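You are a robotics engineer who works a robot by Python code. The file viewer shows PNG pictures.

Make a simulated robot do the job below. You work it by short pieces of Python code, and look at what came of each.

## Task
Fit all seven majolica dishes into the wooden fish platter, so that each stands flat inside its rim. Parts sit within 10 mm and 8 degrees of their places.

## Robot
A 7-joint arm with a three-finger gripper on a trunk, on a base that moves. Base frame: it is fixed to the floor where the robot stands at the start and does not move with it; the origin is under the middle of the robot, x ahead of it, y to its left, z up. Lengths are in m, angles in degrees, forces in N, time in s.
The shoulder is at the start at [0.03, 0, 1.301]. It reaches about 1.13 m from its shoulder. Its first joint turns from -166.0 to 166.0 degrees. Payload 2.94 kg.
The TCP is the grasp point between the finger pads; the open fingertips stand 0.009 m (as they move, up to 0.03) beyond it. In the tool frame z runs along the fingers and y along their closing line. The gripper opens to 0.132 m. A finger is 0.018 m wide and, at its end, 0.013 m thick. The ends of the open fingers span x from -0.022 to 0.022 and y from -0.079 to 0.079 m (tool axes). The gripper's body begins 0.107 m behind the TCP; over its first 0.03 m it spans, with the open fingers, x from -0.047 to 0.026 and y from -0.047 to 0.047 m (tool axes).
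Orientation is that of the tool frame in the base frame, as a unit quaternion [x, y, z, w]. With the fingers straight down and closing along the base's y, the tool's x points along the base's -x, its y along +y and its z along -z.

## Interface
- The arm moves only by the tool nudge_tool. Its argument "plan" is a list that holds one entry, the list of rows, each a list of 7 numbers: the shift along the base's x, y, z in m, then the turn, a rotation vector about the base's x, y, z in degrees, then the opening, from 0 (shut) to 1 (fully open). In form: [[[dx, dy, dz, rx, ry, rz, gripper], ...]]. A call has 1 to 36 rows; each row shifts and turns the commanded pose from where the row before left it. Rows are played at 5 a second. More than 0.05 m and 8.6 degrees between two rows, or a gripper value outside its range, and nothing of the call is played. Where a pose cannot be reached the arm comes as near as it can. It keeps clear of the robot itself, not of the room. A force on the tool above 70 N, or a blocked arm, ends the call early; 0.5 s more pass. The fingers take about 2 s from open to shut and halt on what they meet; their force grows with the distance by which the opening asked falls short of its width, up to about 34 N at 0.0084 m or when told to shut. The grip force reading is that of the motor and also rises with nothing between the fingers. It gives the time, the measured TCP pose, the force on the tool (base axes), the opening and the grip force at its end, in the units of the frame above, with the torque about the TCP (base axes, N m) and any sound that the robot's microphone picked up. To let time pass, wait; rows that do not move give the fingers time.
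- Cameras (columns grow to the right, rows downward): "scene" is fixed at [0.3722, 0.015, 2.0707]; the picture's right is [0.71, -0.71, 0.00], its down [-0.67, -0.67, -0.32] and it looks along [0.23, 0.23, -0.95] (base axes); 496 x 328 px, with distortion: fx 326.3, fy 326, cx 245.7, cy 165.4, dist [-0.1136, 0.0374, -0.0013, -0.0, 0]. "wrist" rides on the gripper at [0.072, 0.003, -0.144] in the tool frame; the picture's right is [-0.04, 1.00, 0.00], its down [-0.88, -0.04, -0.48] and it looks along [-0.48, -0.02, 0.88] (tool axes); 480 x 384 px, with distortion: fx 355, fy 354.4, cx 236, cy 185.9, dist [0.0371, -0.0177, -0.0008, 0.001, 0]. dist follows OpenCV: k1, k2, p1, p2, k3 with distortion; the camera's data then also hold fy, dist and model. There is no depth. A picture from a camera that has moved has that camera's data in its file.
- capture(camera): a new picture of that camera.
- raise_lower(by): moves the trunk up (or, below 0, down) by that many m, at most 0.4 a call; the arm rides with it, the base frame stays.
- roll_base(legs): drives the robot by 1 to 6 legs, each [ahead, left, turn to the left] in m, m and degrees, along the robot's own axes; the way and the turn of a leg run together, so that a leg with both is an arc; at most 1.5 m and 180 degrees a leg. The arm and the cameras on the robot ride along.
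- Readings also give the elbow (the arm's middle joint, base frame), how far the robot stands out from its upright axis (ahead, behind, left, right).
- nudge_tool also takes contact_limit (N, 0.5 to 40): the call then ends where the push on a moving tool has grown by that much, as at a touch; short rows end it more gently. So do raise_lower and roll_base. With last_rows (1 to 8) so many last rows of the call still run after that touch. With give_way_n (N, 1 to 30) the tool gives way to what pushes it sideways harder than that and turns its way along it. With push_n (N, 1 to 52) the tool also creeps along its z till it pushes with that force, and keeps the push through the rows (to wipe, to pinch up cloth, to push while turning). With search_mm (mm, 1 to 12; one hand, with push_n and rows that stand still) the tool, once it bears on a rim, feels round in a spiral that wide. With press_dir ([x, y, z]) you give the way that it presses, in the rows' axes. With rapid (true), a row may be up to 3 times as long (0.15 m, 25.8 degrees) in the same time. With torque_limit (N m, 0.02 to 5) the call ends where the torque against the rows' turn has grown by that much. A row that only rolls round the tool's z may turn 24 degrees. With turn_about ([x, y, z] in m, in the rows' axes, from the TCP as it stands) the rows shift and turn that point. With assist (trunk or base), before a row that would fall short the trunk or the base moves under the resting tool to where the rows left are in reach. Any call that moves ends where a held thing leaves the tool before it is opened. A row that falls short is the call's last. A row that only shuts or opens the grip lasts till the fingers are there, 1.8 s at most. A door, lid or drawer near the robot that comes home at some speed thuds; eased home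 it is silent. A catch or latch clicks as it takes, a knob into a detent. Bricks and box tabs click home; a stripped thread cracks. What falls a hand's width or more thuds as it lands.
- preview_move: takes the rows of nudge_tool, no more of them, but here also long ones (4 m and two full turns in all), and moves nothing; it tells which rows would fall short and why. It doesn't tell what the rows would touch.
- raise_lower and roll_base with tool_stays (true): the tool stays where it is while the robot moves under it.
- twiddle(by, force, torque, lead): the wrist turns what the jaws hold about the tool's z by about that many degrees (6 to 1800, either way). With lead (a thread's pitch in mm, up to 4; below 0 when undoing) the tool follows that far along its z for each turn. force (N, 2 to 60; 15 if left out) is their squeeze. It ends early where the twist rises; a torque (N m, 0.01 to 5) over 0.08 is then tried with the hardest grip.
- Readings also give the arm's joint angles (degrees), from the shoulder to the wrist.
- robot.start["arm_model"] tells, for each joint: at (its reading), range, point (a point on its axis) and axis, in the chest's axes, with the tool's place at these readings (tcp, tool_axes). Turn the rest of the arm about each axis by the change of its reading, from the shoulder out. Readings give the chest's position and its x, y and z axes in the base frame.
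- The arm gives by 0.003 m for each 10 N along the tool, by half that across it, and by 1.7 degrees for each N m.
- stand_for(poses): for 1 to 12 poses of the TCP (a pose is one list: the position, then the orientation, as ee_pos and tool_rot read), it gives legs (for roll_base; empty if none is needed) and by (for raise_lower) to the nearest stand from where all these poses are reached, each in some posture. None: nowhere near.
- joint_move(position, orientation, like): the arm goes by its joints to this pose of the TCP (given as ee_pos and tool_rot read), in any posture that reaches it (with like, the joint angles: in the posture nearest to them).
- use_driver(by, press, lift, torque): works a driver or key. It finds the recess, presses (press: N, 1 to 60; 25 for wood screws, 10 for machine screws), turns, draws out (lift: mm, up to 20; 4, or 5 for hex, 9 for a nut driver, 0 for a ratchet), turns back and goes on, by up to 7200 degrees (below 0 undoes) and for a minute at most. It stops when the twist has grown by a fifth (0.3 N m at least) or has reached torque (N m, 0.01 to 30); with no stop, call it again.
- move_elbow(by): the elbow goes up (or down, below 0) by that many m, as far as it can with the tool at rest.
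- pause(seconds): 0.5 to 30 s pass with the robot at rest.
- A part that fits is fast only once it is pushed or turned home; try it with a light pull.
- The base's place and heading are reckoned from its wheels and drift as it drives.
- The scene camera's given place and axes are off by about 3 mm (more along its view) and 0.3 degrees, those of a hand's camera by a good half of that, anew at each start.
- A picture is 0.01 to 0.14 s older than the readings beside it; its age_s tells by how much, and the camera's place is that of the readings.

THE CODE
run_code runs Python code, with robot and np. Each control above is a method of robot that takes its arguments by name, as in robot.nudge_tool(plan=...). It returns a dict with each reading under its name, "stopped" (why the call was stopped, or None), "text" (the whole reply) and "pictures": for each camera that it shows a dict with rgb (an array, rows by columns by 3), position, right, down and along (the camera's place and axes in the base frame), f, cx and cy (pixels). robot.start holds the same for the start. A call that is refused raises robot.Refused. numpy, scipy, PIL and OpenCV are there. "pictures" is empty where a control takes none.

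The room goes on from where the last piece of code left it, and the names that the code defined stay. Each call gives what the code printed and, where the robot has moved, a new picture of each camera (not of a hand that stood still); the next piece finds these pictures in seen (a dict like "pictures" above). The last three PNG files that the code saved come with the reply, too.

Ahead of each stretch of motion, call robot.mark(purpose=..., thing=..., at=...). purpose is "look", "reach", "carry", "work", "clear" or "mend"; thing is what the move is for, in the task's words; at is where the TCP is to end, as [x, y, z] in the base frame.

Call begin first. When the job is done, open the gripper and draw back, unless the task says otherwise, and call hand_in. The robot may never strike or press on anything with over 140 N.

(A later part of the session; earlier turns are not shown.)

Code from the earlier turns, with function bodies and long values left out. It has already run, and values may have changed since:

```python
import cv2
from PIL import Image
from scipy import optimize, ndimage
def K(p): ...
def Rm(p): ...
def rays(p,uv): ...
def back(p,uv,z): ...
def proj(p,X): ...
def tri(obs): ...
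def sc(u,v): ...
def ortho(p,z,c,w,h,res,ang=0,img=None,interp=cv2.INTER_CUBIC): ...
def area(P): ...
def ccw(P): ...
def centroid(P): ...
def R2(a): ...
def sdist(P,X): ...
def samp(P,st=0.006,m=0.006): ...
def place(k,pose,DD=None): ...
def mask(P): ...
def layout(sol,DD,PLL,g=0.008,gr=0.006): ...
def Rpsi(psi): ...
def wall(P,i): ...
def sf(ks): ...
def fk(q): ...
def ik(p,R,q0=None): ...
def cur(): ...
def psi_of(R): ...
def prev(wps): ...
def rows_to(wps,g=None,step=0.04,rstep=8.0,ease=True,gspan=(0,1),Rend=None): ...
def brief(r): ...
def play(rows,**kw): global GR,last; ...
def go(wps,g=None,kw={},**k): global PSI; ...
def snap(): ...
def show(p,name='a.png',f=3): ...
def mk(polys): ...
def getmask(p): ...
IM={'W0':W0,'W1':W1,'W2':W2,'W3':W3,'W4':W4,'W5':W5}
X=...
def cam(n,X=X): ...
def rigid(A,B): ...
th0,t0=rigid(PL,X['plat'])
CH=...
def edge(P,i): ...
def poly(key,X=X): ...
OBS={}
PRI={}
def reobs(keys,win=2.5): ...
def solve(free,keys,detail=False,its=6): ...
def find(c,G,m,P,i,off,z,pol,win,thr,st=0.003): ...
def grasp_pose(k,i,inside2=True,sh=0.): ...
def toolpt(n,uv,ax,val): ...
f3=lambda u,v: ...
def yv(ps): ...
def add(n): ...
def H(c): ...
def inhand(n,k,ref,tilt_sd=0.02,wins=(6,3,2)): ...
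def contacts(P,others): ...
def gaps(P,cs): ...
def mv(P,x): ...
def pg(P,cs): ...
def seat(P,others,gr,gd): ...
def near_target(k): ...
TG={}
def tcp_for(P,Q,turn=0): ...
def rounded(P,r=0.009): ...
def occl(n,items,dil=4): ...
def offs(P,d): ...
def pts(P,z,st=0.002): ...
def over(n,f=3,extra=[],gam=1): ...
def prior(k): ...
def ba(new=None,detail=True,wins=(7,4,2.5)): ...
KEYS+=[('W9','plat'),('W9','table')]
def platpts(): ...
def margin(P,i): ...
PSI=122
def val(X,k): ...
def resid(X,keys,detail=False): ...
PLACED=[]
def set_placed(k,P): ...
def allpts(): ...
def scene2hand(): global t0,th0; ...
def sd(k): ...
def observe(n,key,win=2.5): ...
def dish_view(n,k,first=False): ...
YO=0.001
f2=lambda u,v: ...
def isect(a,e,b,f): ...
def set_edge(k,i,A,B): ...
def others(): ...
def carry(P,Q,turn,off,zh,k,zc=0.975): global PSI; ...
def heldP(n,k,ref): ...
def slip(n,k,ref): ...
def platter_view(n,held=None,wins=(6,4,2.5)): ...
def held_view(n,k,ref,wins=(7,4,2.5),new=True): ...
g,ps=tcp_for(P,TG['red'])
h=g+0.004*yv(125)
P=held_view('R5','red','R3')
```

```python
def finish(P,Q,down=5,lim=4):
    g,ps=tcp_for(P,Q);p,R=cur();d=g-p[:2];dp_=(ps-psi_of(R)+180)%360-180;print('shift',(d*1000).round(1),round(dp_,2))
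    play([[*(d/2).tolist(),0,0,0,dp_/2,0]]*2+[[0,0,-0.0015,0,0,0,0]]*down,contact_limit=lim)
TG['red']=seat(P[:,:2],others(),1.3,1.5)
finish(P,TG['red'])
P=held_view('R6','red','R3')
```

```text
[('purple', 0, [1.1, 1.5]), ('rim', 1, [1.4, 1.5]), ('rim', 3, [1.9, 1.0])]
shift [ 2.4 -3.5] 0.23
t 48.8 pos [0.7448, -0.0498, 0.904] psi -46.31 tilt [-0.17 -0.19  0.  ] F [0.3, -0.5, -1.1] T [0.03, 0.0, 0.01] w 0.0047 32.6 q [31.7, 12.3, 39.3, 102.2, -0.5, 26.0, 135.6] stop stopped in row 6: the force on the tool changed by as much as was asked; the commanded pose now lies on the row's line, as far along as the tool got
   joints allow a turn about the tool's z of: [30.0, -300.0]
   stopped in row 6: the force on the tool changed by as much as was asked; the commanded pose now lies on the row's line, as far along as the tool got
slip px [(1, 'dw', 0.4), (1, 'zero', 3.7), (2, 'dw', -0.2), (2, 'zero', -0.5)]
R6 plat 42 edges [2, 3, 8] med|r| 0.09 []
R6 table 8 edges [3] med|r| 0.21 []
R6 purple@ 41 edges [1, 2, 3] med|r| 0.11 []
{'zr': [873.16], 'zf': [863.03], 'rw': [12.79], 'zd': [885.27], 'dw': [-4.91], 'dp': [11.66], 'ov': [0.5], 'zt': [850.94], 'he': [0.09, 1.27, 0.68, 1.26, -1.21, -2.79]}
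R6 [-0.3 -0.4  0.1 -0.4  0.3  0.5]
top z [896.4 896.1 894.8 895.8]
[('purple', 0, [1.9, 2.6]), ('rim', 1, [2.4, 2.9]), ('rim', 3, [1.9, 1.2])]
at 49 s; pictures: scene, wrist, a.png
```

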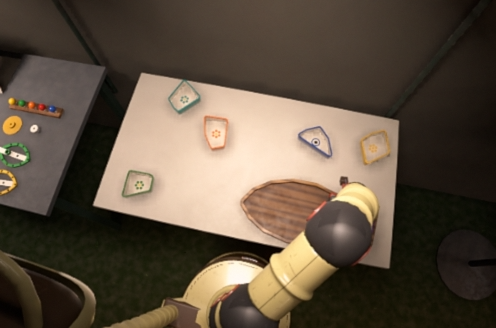

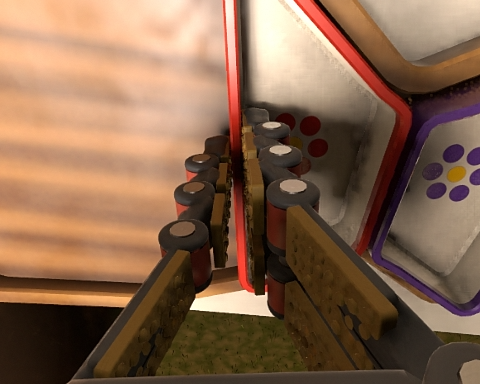

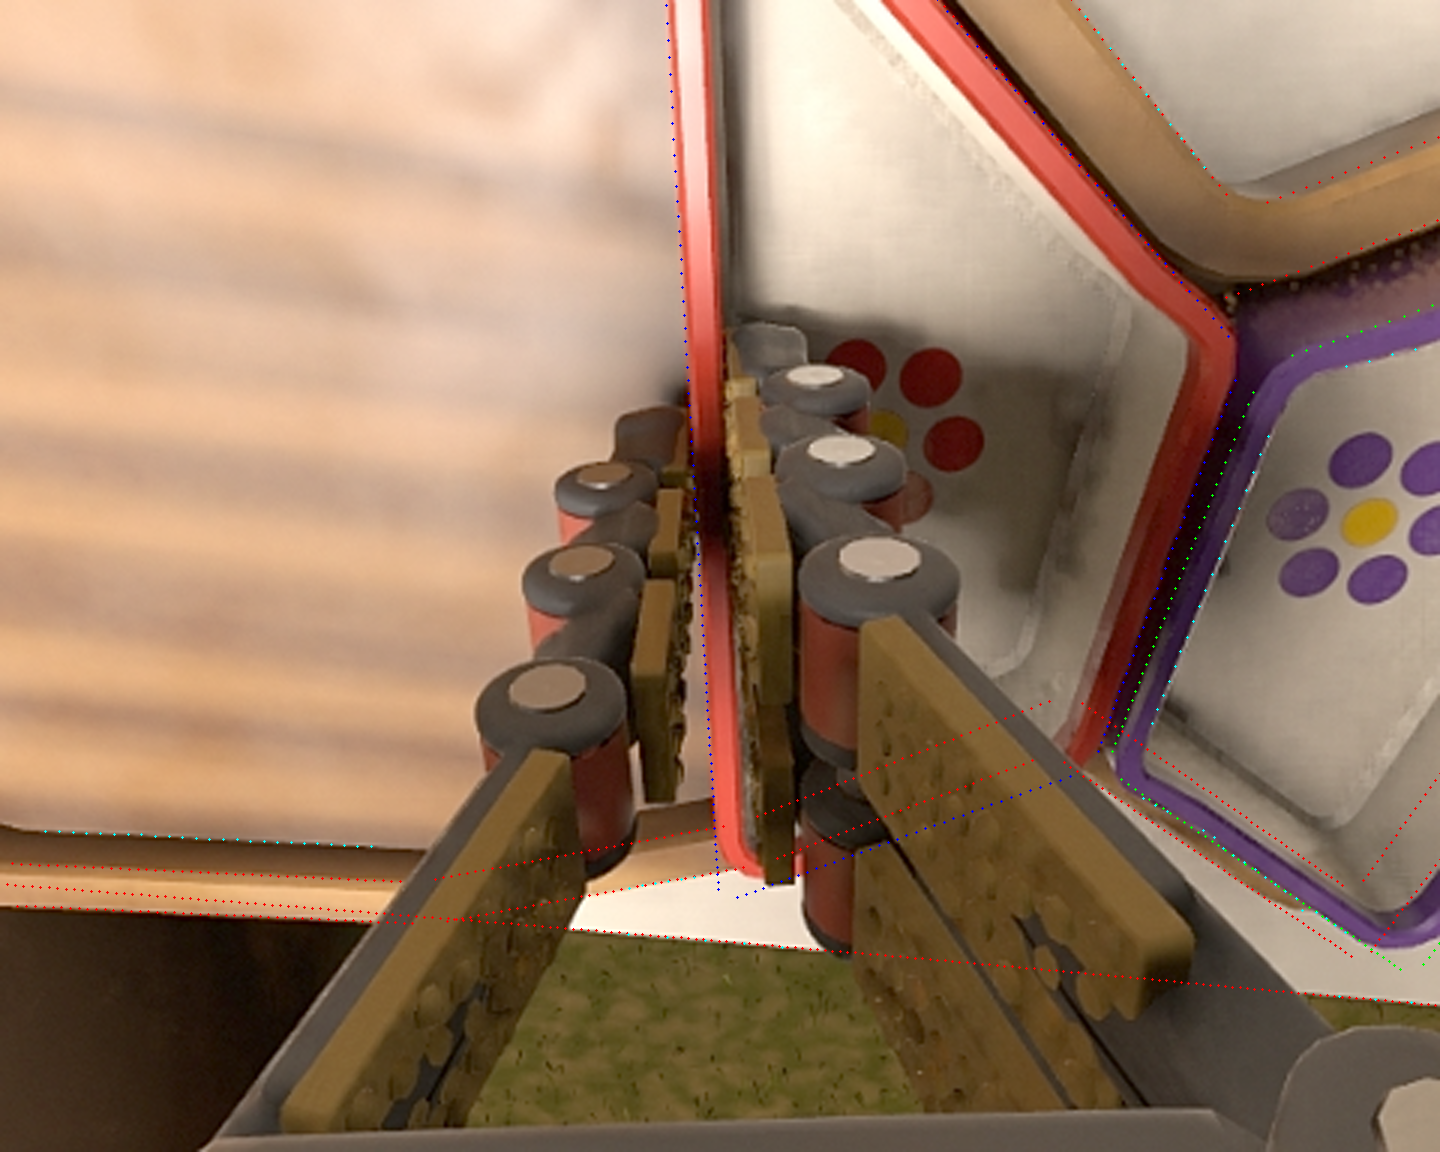

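```python
PRI['dp']=(np.array([.010]),np.array([.0003]))
def release(k,P,n):
    p,_=cur();robot.mark(purpose="clear",thing=k+" majolica dish",at=[*p[:2].tolist(),0.96])
    play([[0,0,0,0,0,0,0.25]]);set_placed(k,P);add(n);platter_view(n,wins=(3,2.5))
    for j in PLACED: Q=poly(j+'@');print(j,end=' ');pg(Q,contacts(Q,{a:b for a,b in others().items() if a!=j}))
    Image.fromarray(over(n,2,allpts(),0.7)).save('a.png')
def approach(k,i,inside2,ps0,off,n,z=0.985,sh=0.):
    X[k]=sd(k)@R2(th0).T+t0
    g,ps=grasp_pose(k,i,inside2,sh);ps+=360*round((ps0-ps)/360);w=g+off[0]*yv(ps+90)+off[1]*yv(ps);p,_=cur();print(g,ps,w)
    robot.mark(purpose="reach",thing=k+" majolica dish",at=[*g.tolist(),0.895])
    f=0.12
    go([(*p[:2],0.965,PSI),(*(p[:2]*(1-f)+w*f),0.99,PSI+(ps-PSI)*f),(*w,z,ps)],step=0.042,rstep=8.4)
    add(n);dish_view(n,k,True)
release('red',P,'R7')
approach('orange',2,True,130,(0.04,-0.065),'O1')
```

```text
t 49.7 pos [0.7442, -0.0494, 0.9054] psi -46.31 tilt [-0.06 -0.15  0.  ] F [0.3, -1.6, 0.0] T [0.02, 0.04, 0.02] w 0.0328 0.0 q [31.6, 12.4, 39.3, 102.1, -0.4, 26.2, 135.6] stop None
   mean force: [-0.03, 0.3, -0.16]
   joints allow a turn about the tool's z of: [30.0, -300.0]
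R7 plat 53 edges [2, 3, 8] med|r| 0.1 []
R7 table 11 edges [3] med|r| 0.13 []
R7 purple@ 21 edges [1, 2] med|r| 0.13 []
R7 red@ 108 edges [1, 2, 3] med|r| 0.22 [(1, 'zero', -1.2)]
{'zr': [872.95], 'zf': [862.9], 'rw': [12.82], 'zd': [886.28], 'dw': [-4.87], 'dp': [10.2], 'ov': [0.48], 'zt': [850.88], 'he': [-0.03, 1.51, 0.82, 0.73, -1.5, -2.47]}
R7 [-0.9 -0.4  0.2  0.9  0.3  1.5]
purple [('rim', 0, [1.9, 1.6]), ('rim', 1, [1.8, 2.1]), ('red', 2, [3.5, 3.0]), ('rim', 3, [0.1, 0.2])]
red [('purple', 0, [3.0, 3.5]), ('rim', 1, [2.3, 2.6]), ('rim', 3, [3.6, 2.7])]
[0.69676761 0.4618694 ] 130.53911020386406 [0.70861696 0.38647316]
t 55.9 pos [0.7088, 0.3867, 0.9838] psi 130.35 tilt [0. 0. 0.] F [-0.7, 0.5, -0.6] T [0.06, 0.02, -0.01] w 0.0328 0.0 q [-13.7, 22.1, 28.7, 84.1, 0.0, 44.8, 3.9] stop None
   joints allow a turn about the tool's z of: [160.0, -170.0]
moved [[3.1, 1.8], [-0.6, 5.8], [1.9, 3.3], [1.0, 2.2], [0.5, 3.0]]
O1 orange 70 edges [0, 1, 2, 3, 4] med|r| 0.08 []
O1 table 27 edges [1] med|r| 0.09 []
{'zr': [872.91], 'zf': [862.86], 'rw': [12.83], 'zd': [886.19], 'dw': [-4.87], 'dp': [10.21], 'ov': [0.48], 'zt': [850.83], 'he': [-0.07, 1.46, 0.79, 0.73, -1.53, -2.44]}
O1 [-0.1 -0.1 -0.2 -0.5  0.2  0.6]
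at 56 s; pictures: scene, wrist, a.png, O1.png
```

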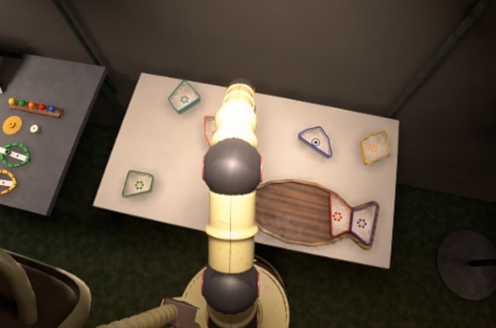

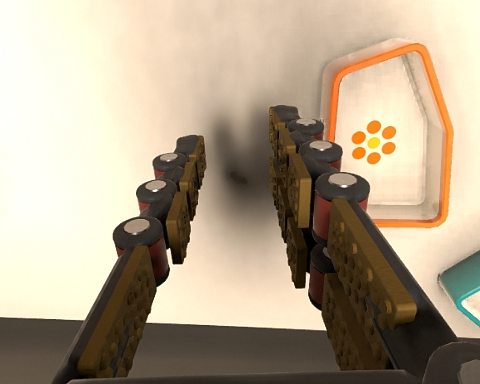

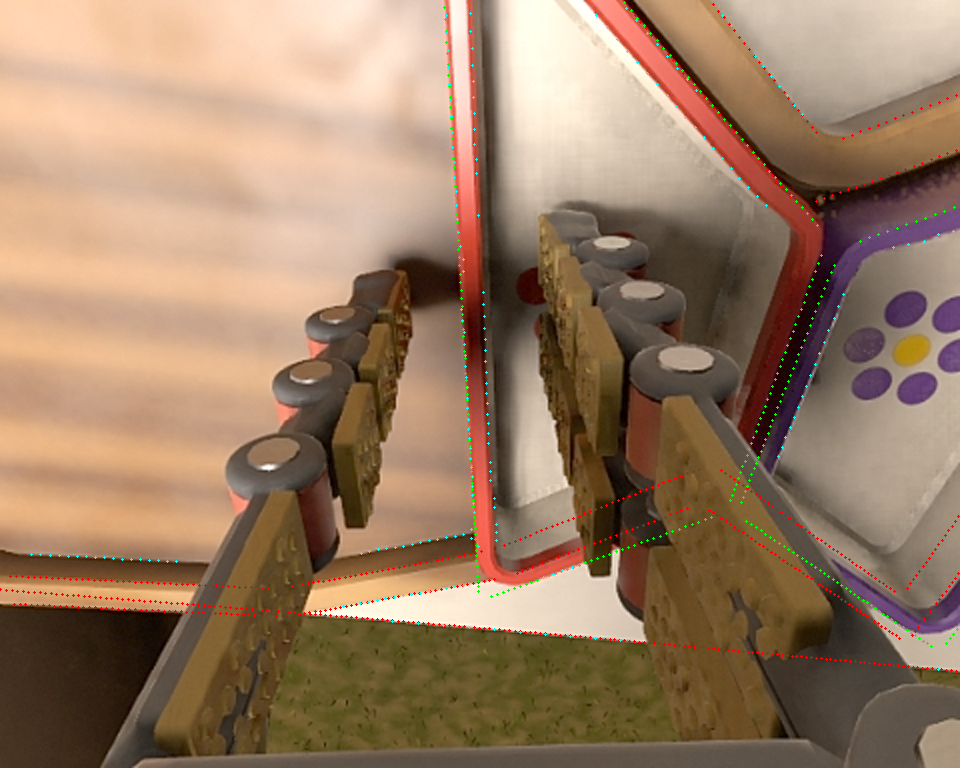

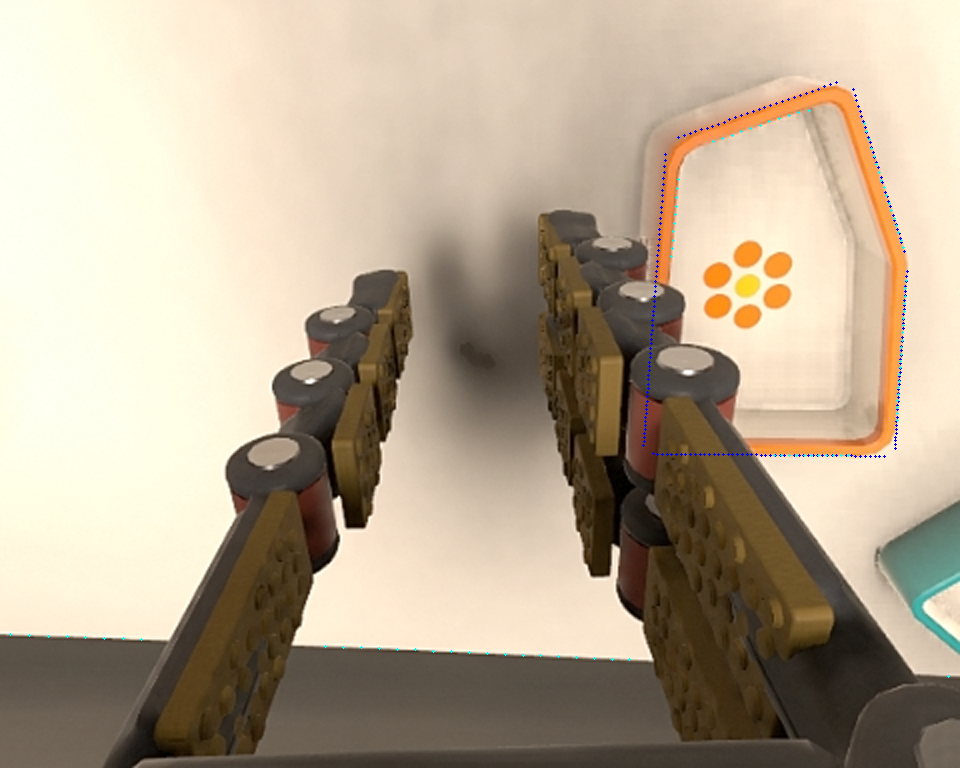

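```python
_obs1=observe
def observe(n,key,win=2.5):
    O=_obs1(n,key,win)
    if '@' not in key: return O
    c=cam(n);G=c['rgb'].astype(float)@np.array(CH[key[:-1]]);P=poly(key);out=[]
    for i,o,z,u in O:
        if o=='zero':
            nn=edge(P,i)[2];Q=back(c,u,val(X,z));f=lambda d:ndimage.map_coordinates(G,proj(c,Q+np.r_[nn,0]*d).T[::-1],order=1,mode='nearest')
            u=u[(f(.0015)>f(-.0025)+20)&(f(.003)>f(-.0025)+20)]
        if len(u)>=4: out.append((i,o,z,u))
    return out
def pick(k,i,inside2,n,sh=0.):
    global PSI
    g,ps=grasp_pose(k,i,inside2,sh);ps+=360*round((PSI-ps)/360);g=g-YO*yv(ps)
    go([(*g,0.938,ps),(*g,0.8945,ps)],step=0.02)
    add(n+'2');dish_view(n+'2',k);g2,ps2=grasp_pose(k,i,inside2,sh);c=cam(n+'2')
    e=(g2-cur()[0][:2])@yv(ps)-YO;da=(ps2-psi_of(cur()[1])+180)%360-180;print('off',round(e*1000,1),round(da,2))
    if abs(e)>0.003 or abs(da)>2.5: return None
    play([[0,0,0,0,0,0,0.0]])
    add(n+'3');inhand(n+'3',k,n+'3');KEYS.append(('h'+n+'3',k));ba(['h'+n+'3'],wins=(3,2.5))
    Image.fromarray(over('h'+n+'3',2,[(pts(X[k],X['zd'][0]),(0,0,255))],0.8)).save('a.png')
    P=heldP(n+'3',k,n+'3');print(((P[:,:2]-X[k])*1000).round(1).tolist());return P
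YO=0.0015
P=pick('orange',2,True,'O',-0.01)
TG['orange']=seat(near_target('orange'),others(),1.3,1.5)
```

```text
t 58.1 pos [0.6932, 0.4592, 0.8947] psi 130.86 tilt [-0.19  0.17 -0.  ] F [0.6, 0.1, -0.4] T [0.02, -0.03, 0.01] w 0.0328 0.1 q [-19.2, 33.9, 29.3, 75.6, 0.3, 41.0, 8.7] stop None
   joints allow a turn about the tool's z of: [160.0, -180.0]
O2 orange 106 edges [0, 1, 2, 3, 4] med|r| 0.27 []
{'zr': [872.94], 'zf': [862.88], 'rw': [12.82], 'zd': [886.26], 'dw': [-4.88], 'dp': [10.22], 'ov': [0.48], 'zt': [850.88], 'he': [-0.08, 1.41, 0.77, 0.78, -1.55, -2.56]}
O2 [-0.3 -0.6 -0.6 -0.5  0.1 -0.7]
off -0.4 -0.35
t 59.2 pos [0.6928, 0.4576, 0.8951] psi 130.86 tilt [-0.08  0.21 -0.  ] F [-0.8, 0.9, 0.7] T [0.02, -0.01, -0.01] w 0.0049 31.8 q [-19.2, 34.0, 29.3, 75.6, 0.2, 41.0, 8.7] stop None
   mean force: [-0.09, 0.41, 0.04]
   joints allow a turn about the tool's z of: [160.0, -180.0]
hO3 orange 69 edges [0, 1, 2, 4] med|r| 0.27 [(2, 'dw', 0.7)]
top z [886.3 886.5 886.9 886.8 886.2] tilt [-0.23  0.28] j [-1.5  0.7 -0.6  5.   4.  -8.5]
hO3 orange 66 edges [0, 1, 2, 4] med|r| 0.23 [(2, 'dw', 0.7)]
{'zr': [872.95], 'zf': [862.9], 'rw': [12.82], 'zd': [886.28], 'dw': [-4.88], 'dp': [10.22], 'ov': [0.48], 'zt': [850.89], 'he': [-0.07, 1.4, 0.76, 0.82, -1.54, -2.55]}
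hO3 [-1.5  1.  -0.4  3.3  3.8 -8. ]
[[1.3, -1.6], [1.8, -1.8], [2.0, -1.4], [1.4, -0.6], [0.7, -1.1]]
[('rim', 0, [1.8, 1.3]), ('red', 1, [1.2, 1.7]), ('rim', 4, [1.4, 0.8])]
at 59 s; pictures: scene, wrist, O2.png, a.png
```

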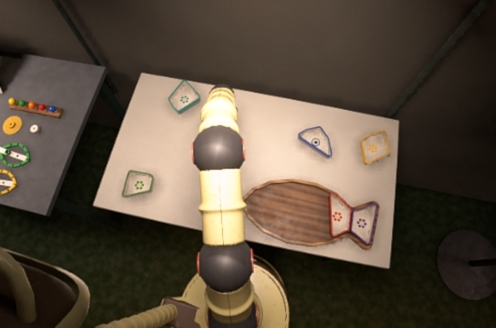

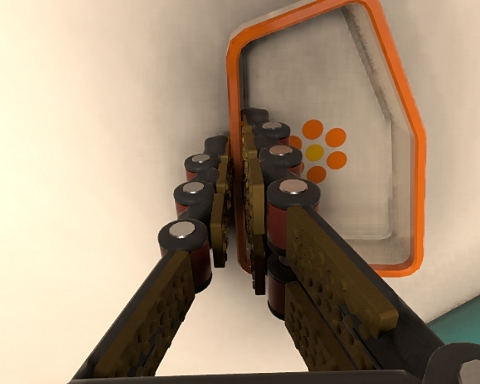

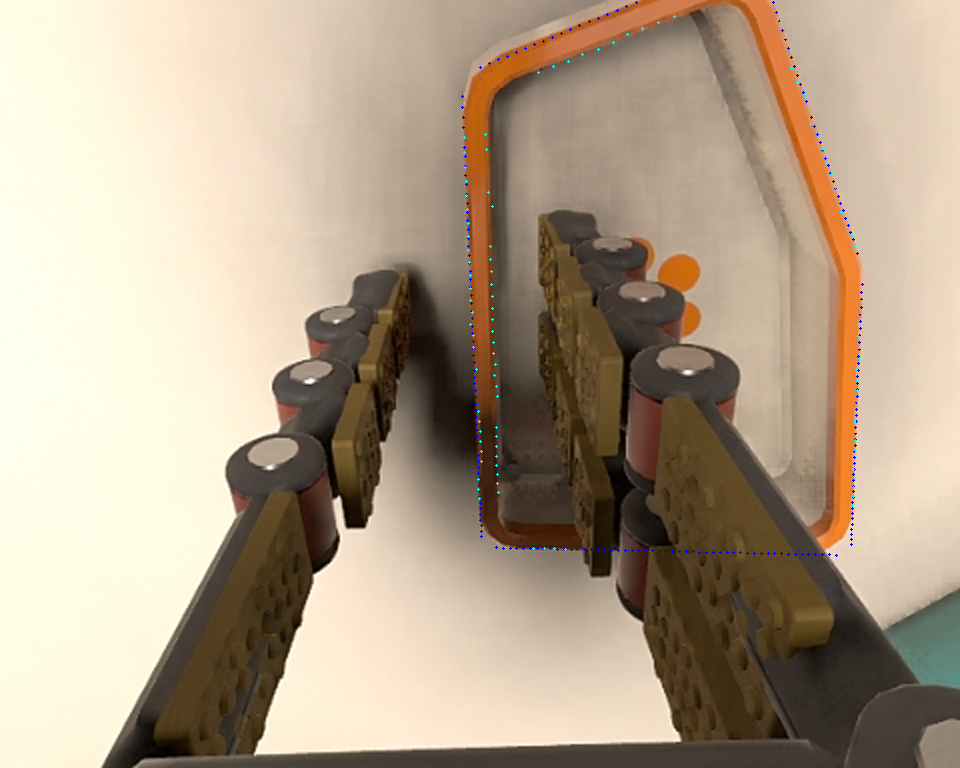

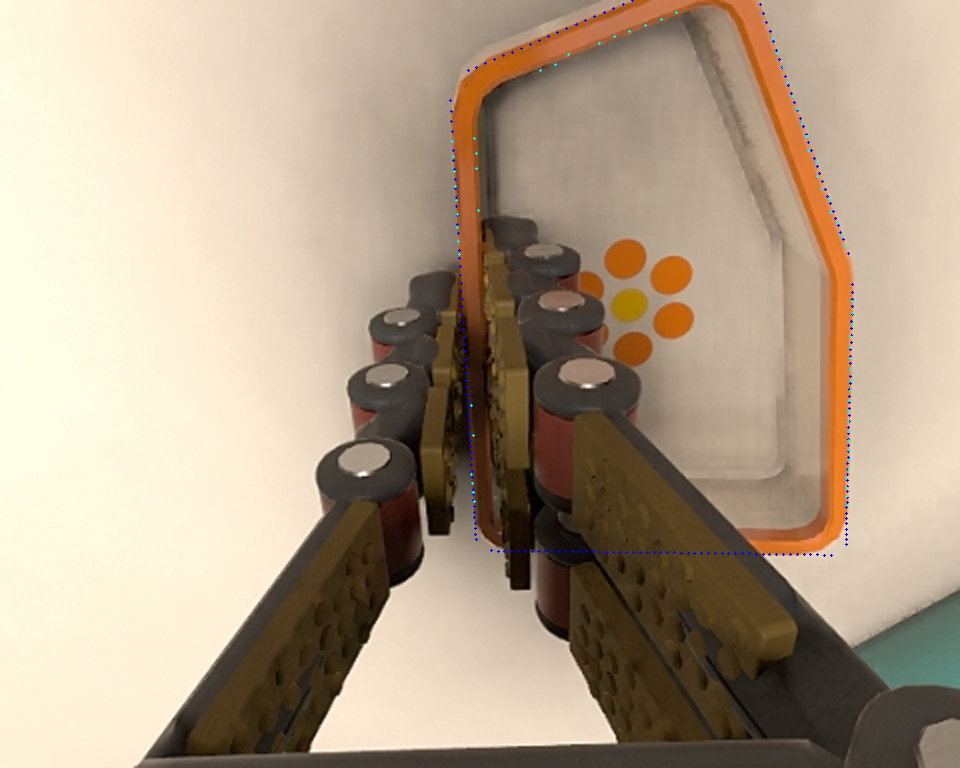

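```python
YO=0.0004
if carry(P,TG['orange'],75,0.018*yv(85),0.928,'orange',zc=0.97):
    P=held_view('O4','orange','O3')
```

```text
16 [ 0.69376142 -0.02083742] 206.01499387362253 every row is in reach
t 63.5 pos [0.6955, -0.003, 0.9265] psi -154.01 tilt [ 0.1  -0.06 -0.  ] F [-0.4, 0.2, -2.3] T [0.01, -0.11, 0.01] w 0.0049 32.8 q [25.6, 4.5, 41.0, 109.2, 0.5, 25.1, -111.5] stop None
   joints allow a turn about the tool's z of: [280.0, -60.0]
slip px [(0, 'zero', -0.6), (1, 'dw', -0.6), (2, 'dw', 1.2), (2, 'zero', -0.5), (4, 'zero', -0.1)]
O4 plat 162 edges [1, 2, 3, 9, 10, 11, 12] med|r| 0.1 []
O4 table 26 edges [3] med|r| 0.1 []
O4 red@ 19 edges [2] med|r| 0.11 []
{'zr': [872.64], 'zf': [862.69], 'rw': [12.87], 'zd': [886.08], 'dw': [-4.88], 'dp': [10.24], 'ov': [0.45], 'zt': [850.66], 'he': [-0.32, 1.34, 0.73, 0.52, -1.97, -2.61]}
O4 [ 0.4 -0.2 -0.1 -0.4 -0.2 -0.5]
top z [918.3 918.  918.6 919.6 918.9]
[]
at 64 s; pictures: scene, wrist, a.png
```

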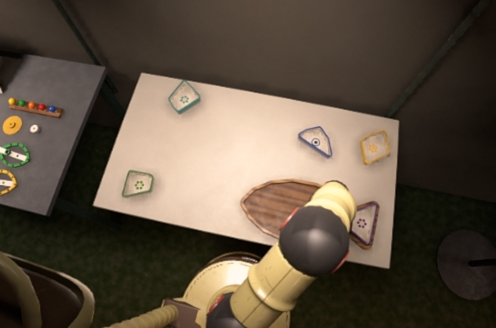

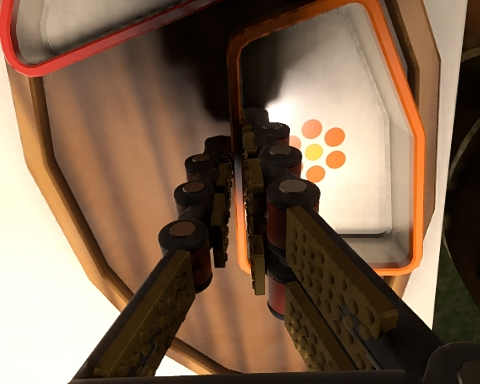

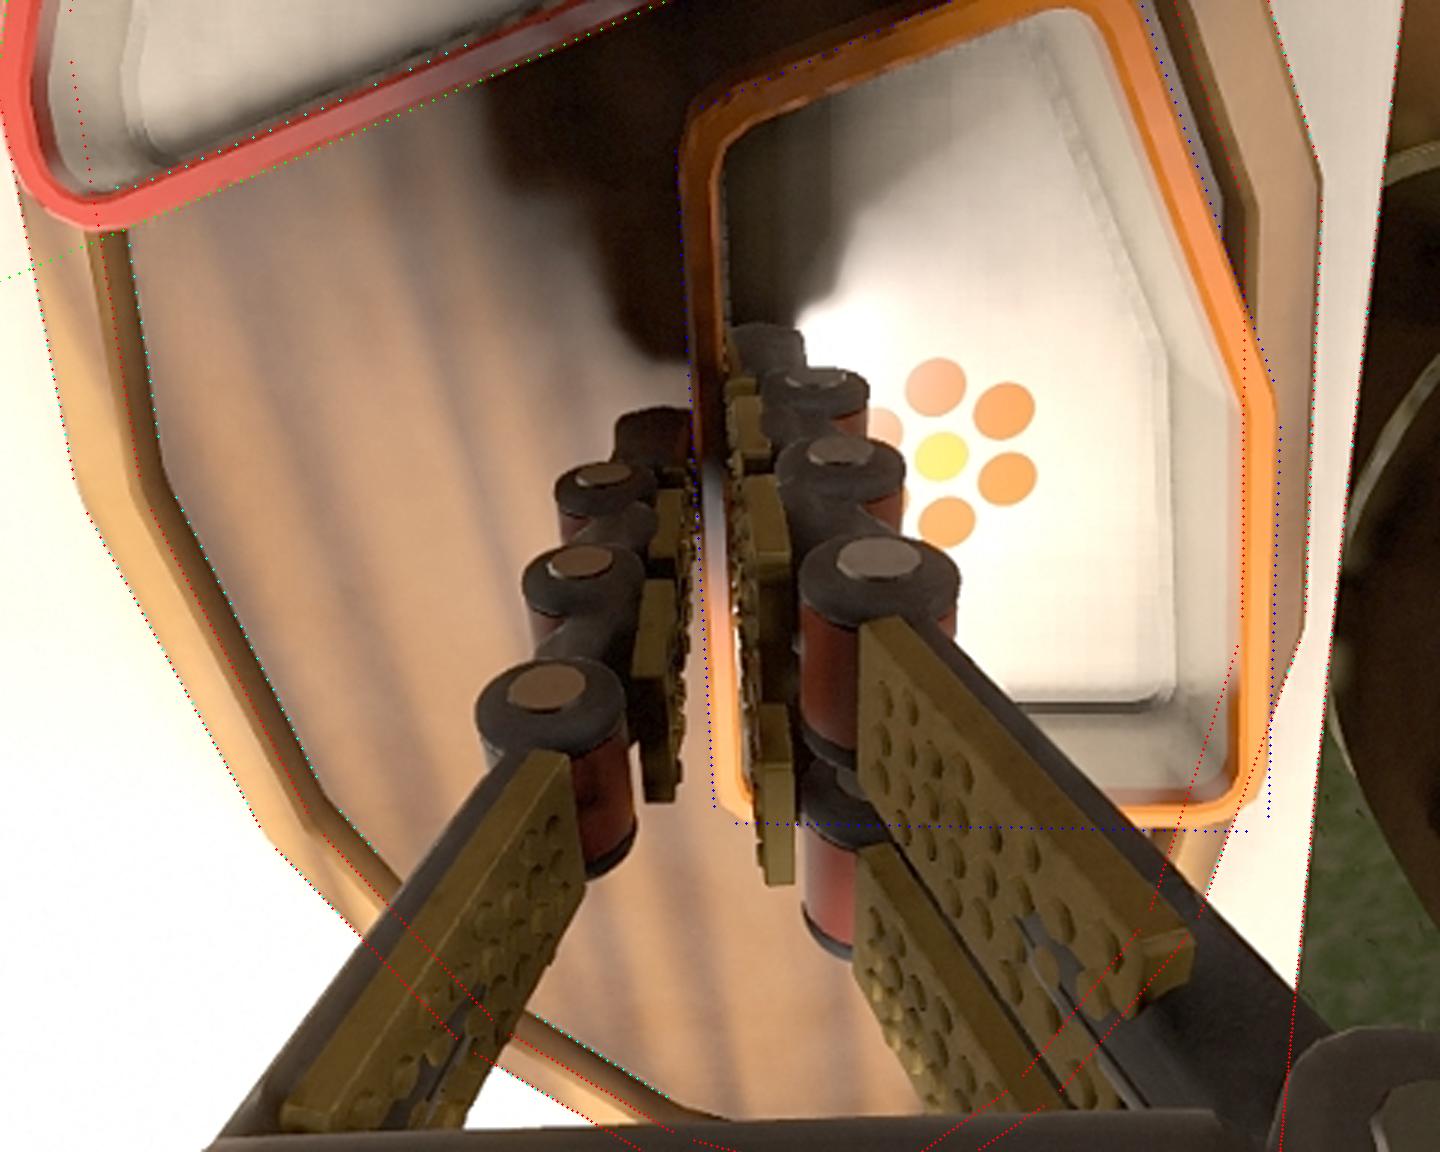

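```python
def set_down(P,Q,keep,lim=4,down=5):
    "slant down to 'keep' off the place 4 mm over the floor, close the rest, then sink to touch"
    global PSI
    g,ps=tcp_for(P,Q);p,R=cur();d=g-p[:2];dp_=(ps-psi_of(R)+180)%360-180;dz=val(X,'zd+dp')+0.004-P[:,2].mean();print('shift',(d*1000).round(1),round(dp_,2),round(dz*1000,1))
    n=5;d1=d+keep
    rows=[[*(d1/n).tolist(),dz/n,0,0,dp_/n,0]]*n+[[*(-keep/2).tolist(),-0.0005,0,0,0,0]]*2+[[0,0,-0.0015,0,0,0,0]]*down
    play(rows,contact_limit=lim);PSI=ps
TG['orange']=seat(near_target('orange'),others(),1.0,1.2)
set_down(P,TG['orange'],0.003*yv(85))
P=held_view('O5','orange','O3')
```

```text
[('rim', 0, [1.5, 1.0]), ('red', 1, [0.8, 1.4]), ('rim', 4, [1.1, 0.5])]
shift [ -3.3 -18.8] 0.1 -18.4
t 66.4 pos [0.6912, -0.0219, 0.9047] psi -153.91 tilt [-0.1   0.06 -0.  ] F [0.9, 0.7, -1.6] T [0.08, 0.0, -0.03] w 0.0049 33.1 q [28.1, 6.3, 42.6, 108.7, -0.2, 22.3, -113.4] stop stopped in row 12: the force on the tool changed by as much as was asked; the commanded pose now lies on the row's line, as far along as the tool got
   joints allow a turn about the tool's z of: [280.0, -50.0]
   stopped in row 12: the force on the tool changed by as much as was asked; the commanded pose now lies on the row's line, as far along as the tool got
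slip px [(0, 'zero', -0.1), (1, 'dw', -0.6), (2, 'dw', 2.0), (2, 'zero', 1.4), (4, 'zero', 3.0)]
O5 plat 98 edges [1, 3, 9, 10, 11] med|r| 0.09 []
O5 table 23 edges [3] med|r| 0.1 []
O5 red@ 34 edges [2] med|r| 0.2 []
{'zr': [872.45], 'zf': [862.51], 'rw': [12.88], 'zd': [885.95], 'dw': [-4.89], 'dp': [10.22], 'ov': [0.45], 'zt': [850.41], 'he': [-0.49, 1.45, 0.79, -0.0, -2.08, -2.65]}
O5 [ 0.8  0.7  0.4 -0.7 -1.3 -2.1]
top z [896.2 896.2 896.6 896.9 896.4]
[('rim', 0, [0.3, -0.1]), ('red', 1, [0.7, 1.2]), ('rim', 4, [0.1, -0.6])]
at 66 s; pictures: scene, wrist, a.png
```

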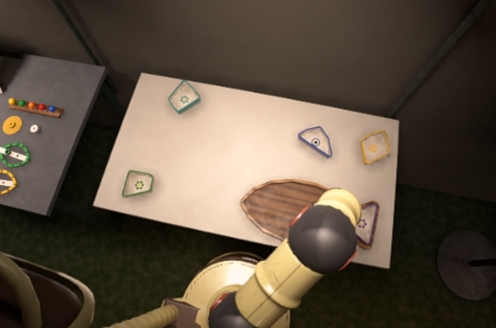

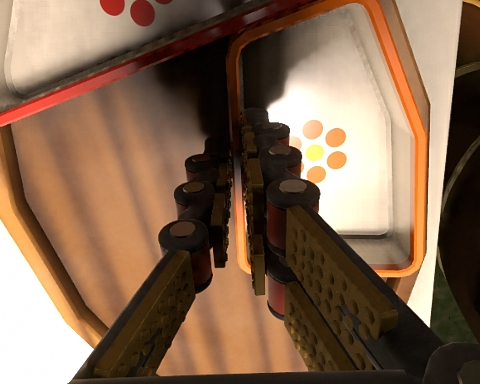

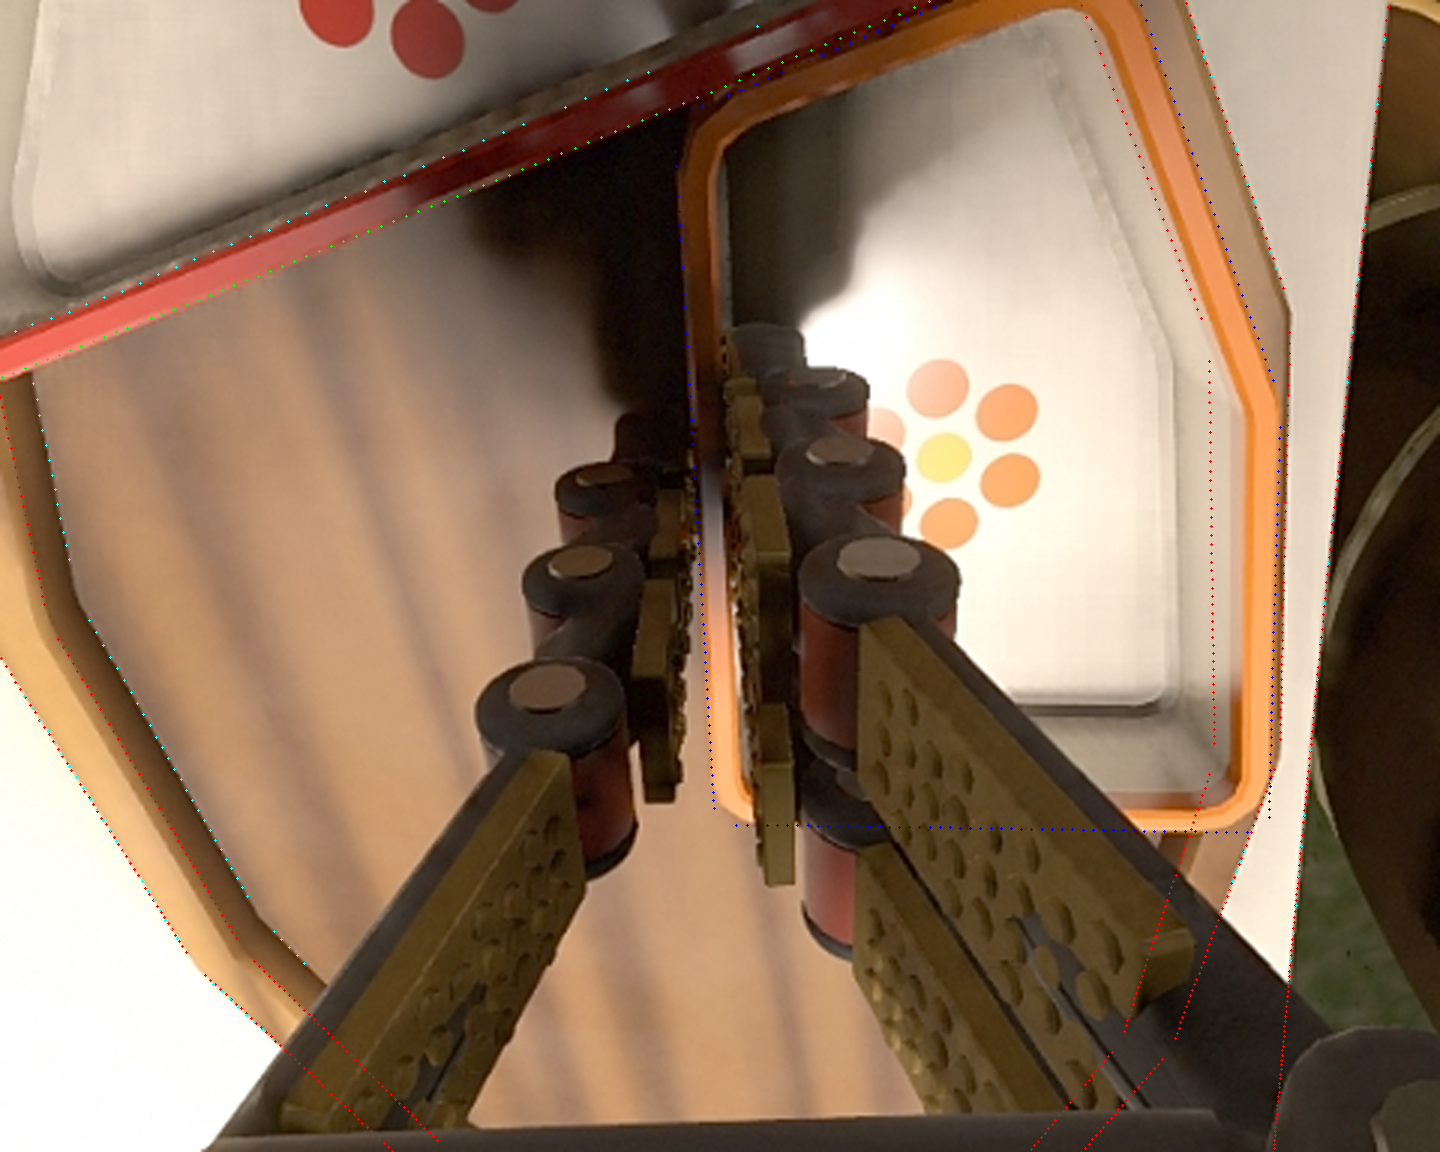

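```python
release('orange',P,'O6')
approach('teal',2,False,266,(0.035,0.06),'E1',z=1.0)
```

```text
t 68.0 pos [0.691, -0.0217, 0.9047] psi -153.91 tilt [-0.26  0.02 -0.  ] F [-0.5, 0.4, 0.2] T [-0.02, 0.0, -0.01] w 0.0326 0.1 q [28.1, 6.4, 42.6, 108.7, -0.2, 22.3, -113.4] stop None
   mean force: [0.2, 0.01, -0.5]
   joints allow a turn about the tool's z of: [280.0, -50.0]
O6 plat 99 edges [2, 3, 9, 10] med|r| 0.13 []
O6 table 20 edges [3] med|r| 0.08 []
O6 red@ 43 edges [2] med|r| 0.17 [(2, 'zero', -1.4)]
O6 orange@ 44 edges [1, 2] med|r| 0.19 []
{'zr': [872.27], 'zf': [862.38], 'rw': [12.91], 'zd': [885.82], 'dw': [-4.89], 'dp': [10.22], 'ov': [0.45], 'zt': [850.24], 'he': [-0.56, 1.47, 0.79, -0.18, -1.89, -2.72]}
O6 [ 0.7  0.5  0.4  0.3 -1.1 -2.2]
purple [('rim', 0, [1.9, 1.7]), ('rim', 1, [1.6, 1.9]), ('red', 2, [3.6, 2.8]), ('rim', 3, [0.0, 0.1])]
red [('purple', 0, [2.8, 3.6]), ('rim', 1, [2.2, 2.7]), ('orange', 2, [1.6, 1.2]), ('rim', 3, [3.7, 3.0])]
orange [('rim', 0, [0.3, 0.1]), ('red', 1, [1.1, 1.5]), ('rim', 4, [-0.1, -0.5])]
[0.67599178 0.6608554 ] 266.8136425163763 [0.70760265 0.59900272]
t 73.0 pos [0.7091, 0.5994, 0.9978] psi -93.21 tilt [-0.   -0.11  0.  ] F [0.3, -0.4, -0.3] T [0.01, 0.0, -0.03] w 0.0326 0.1 q [-25.0, 46.1, 16.4, 54.7, 0.1, 62.5, -121.4] stop None
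   joints allow a turn about the tool's z of: [290.0, -50.0]
moved [[3.2, 3.5], [5.3, -1.1], [0.7, 5.6], [1.7, -1.0], [0.9, 3.2]]
E1 teal 79 edges [0, 2, 3, 4] med|r| 0.1 []
E1 table 9 edges [2] med|r| 0.01 []
{'zr': [872.29], 'zf': [862.39], 'rw': [12.9], 'zd': [885.83], 'dw': [-4.9], 'dp': [10.24], 'ov': [0.45], 'zt': [850.27], 'he': [-0.57, 1.5, 0.8, -0.27, -2.1, -2.65]}
E1 [-0.  -0.3 -0.3 -0.7 -0.4  0.7]
at 73 s; pictures: scene, wrist, a.png, E1.png
```

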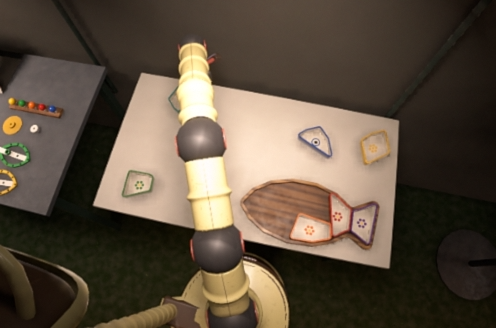

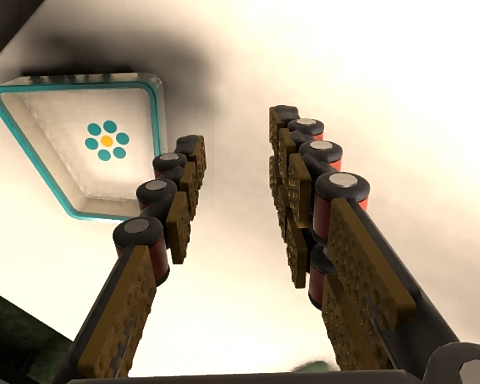

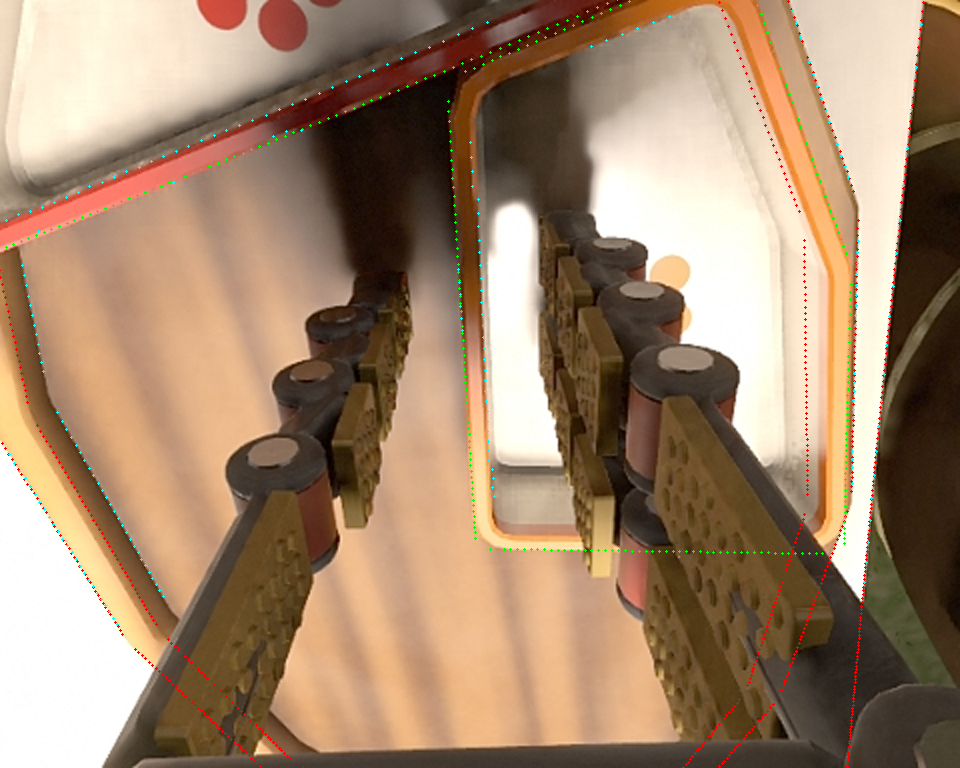

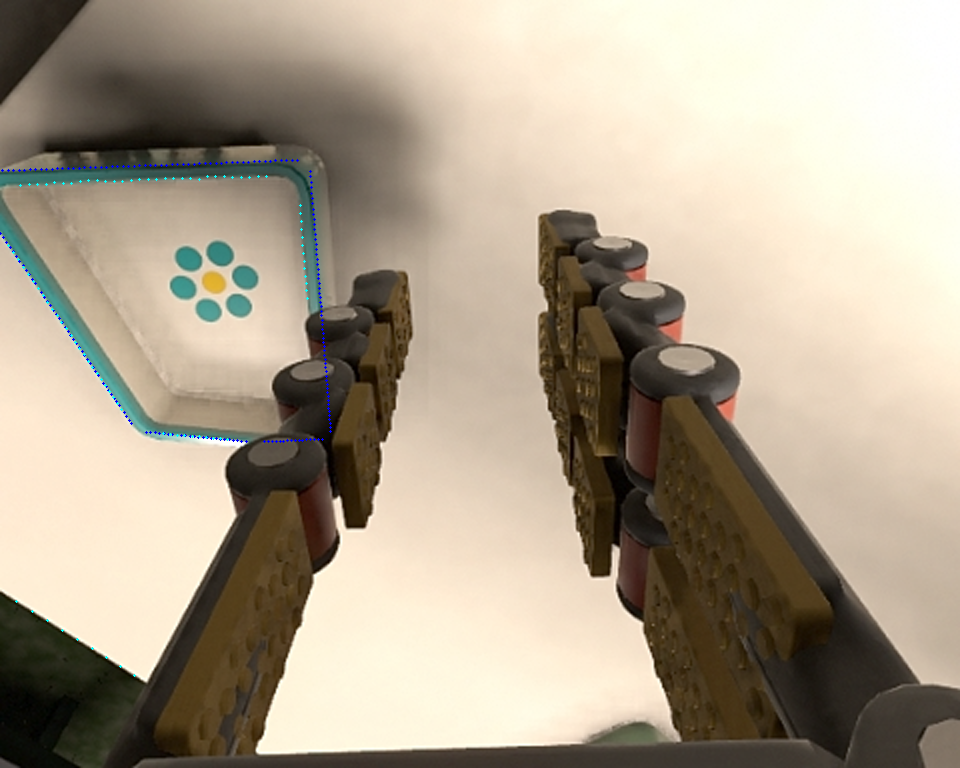

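```python
P=pick('teal',2,False,'E')
Image.fromarray(np.vstack([cv2.resize(IM[n]['rgb'][y:y+70,x:x+220],None,fx=6,fy=6,interpolation=cv2.INTER_CUBIC) for n,x,y in(('E1',20,175),('E2',40,230),('E3',40,230))])).save('b.png')
```

```text
t 75.3 pos [0.6765, 0.6613, 0.8955] psi -97.22 tilt [ 0.11 -0.01 -0.  ] F [0.2, -0.4, -0.7] T [-0.02, 0.04, 0.0] w 0.0326 0.1 q [-29.5, 59.8, 14.6, 44.7, 0.1, 60.4, -112.7] stop None
   joints allow a turn about the tool's z of: [280.0, -60.0]
E2 teal 105 edges [1, 2, 3, 4] med|r| 0.1 []
{'zr': [872.24], 'zf': [862.35], 'rw': [12.91], 'zd': [885.74], 'dw': [-4.9], 'dp': [10.26], 'ov': [0.45], 'zt': [850.21], 'he': [-0.6, 1.49, 0.81, -0.26, -2.14, -2.61]}
E2 [-0.   0.4  0.3  0.5 -0.1  0.9]
off -1.7 -0.12
t 77.2 pos [0.6766, 0.661, 0.8953] psi -97.22 tilt [ 0.11 -0.01 -0.  ] F [0.3, -1.3, 0.1] T [-0.02, -0.06, 0.01] w 0.0047 32.9 q [-29.5, 59.9, 14.6, 44.7, 0.0, 60.5, -112.8] stop None
   mean force: [-0.15, 0.14, -0.05]
   joints allow a turn about the tool's z of: [280.0, -60.0]
hE3 teal 71 edges [0, 2, 3, 4] med|r| 0.11 []
top z [885.3 885.3 885.4 885.4 885.4] tilt [-0.01  0.01] j [-0.   1.6  0.4  0.1  0.3 -0.6]
hE3 teal 71 edges [0, 2, 3, 4] med|r| 0.1 []
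{'zr': [872.23], 'zf': [862.34], 'rw': [12.9], 'zd': [885.74], 'dw': [-4.89], 'dp': [10.26], 'ov': [0.45], 'zt': [850.2], 'he': [-0.61, 1.49, 0.81, -0.27, -2.13, -2.62]}
hE3 [-0.   1.5  0.4  0.2  0.  -0.4]
[[0.0, -1.6], [0.0, -1.6], [0.0, -1.6], [0.1, -1.6], [0.0, -1.6]]
at 77 s; pictures: scene, wrist, E2.png, a.png, b.png
```

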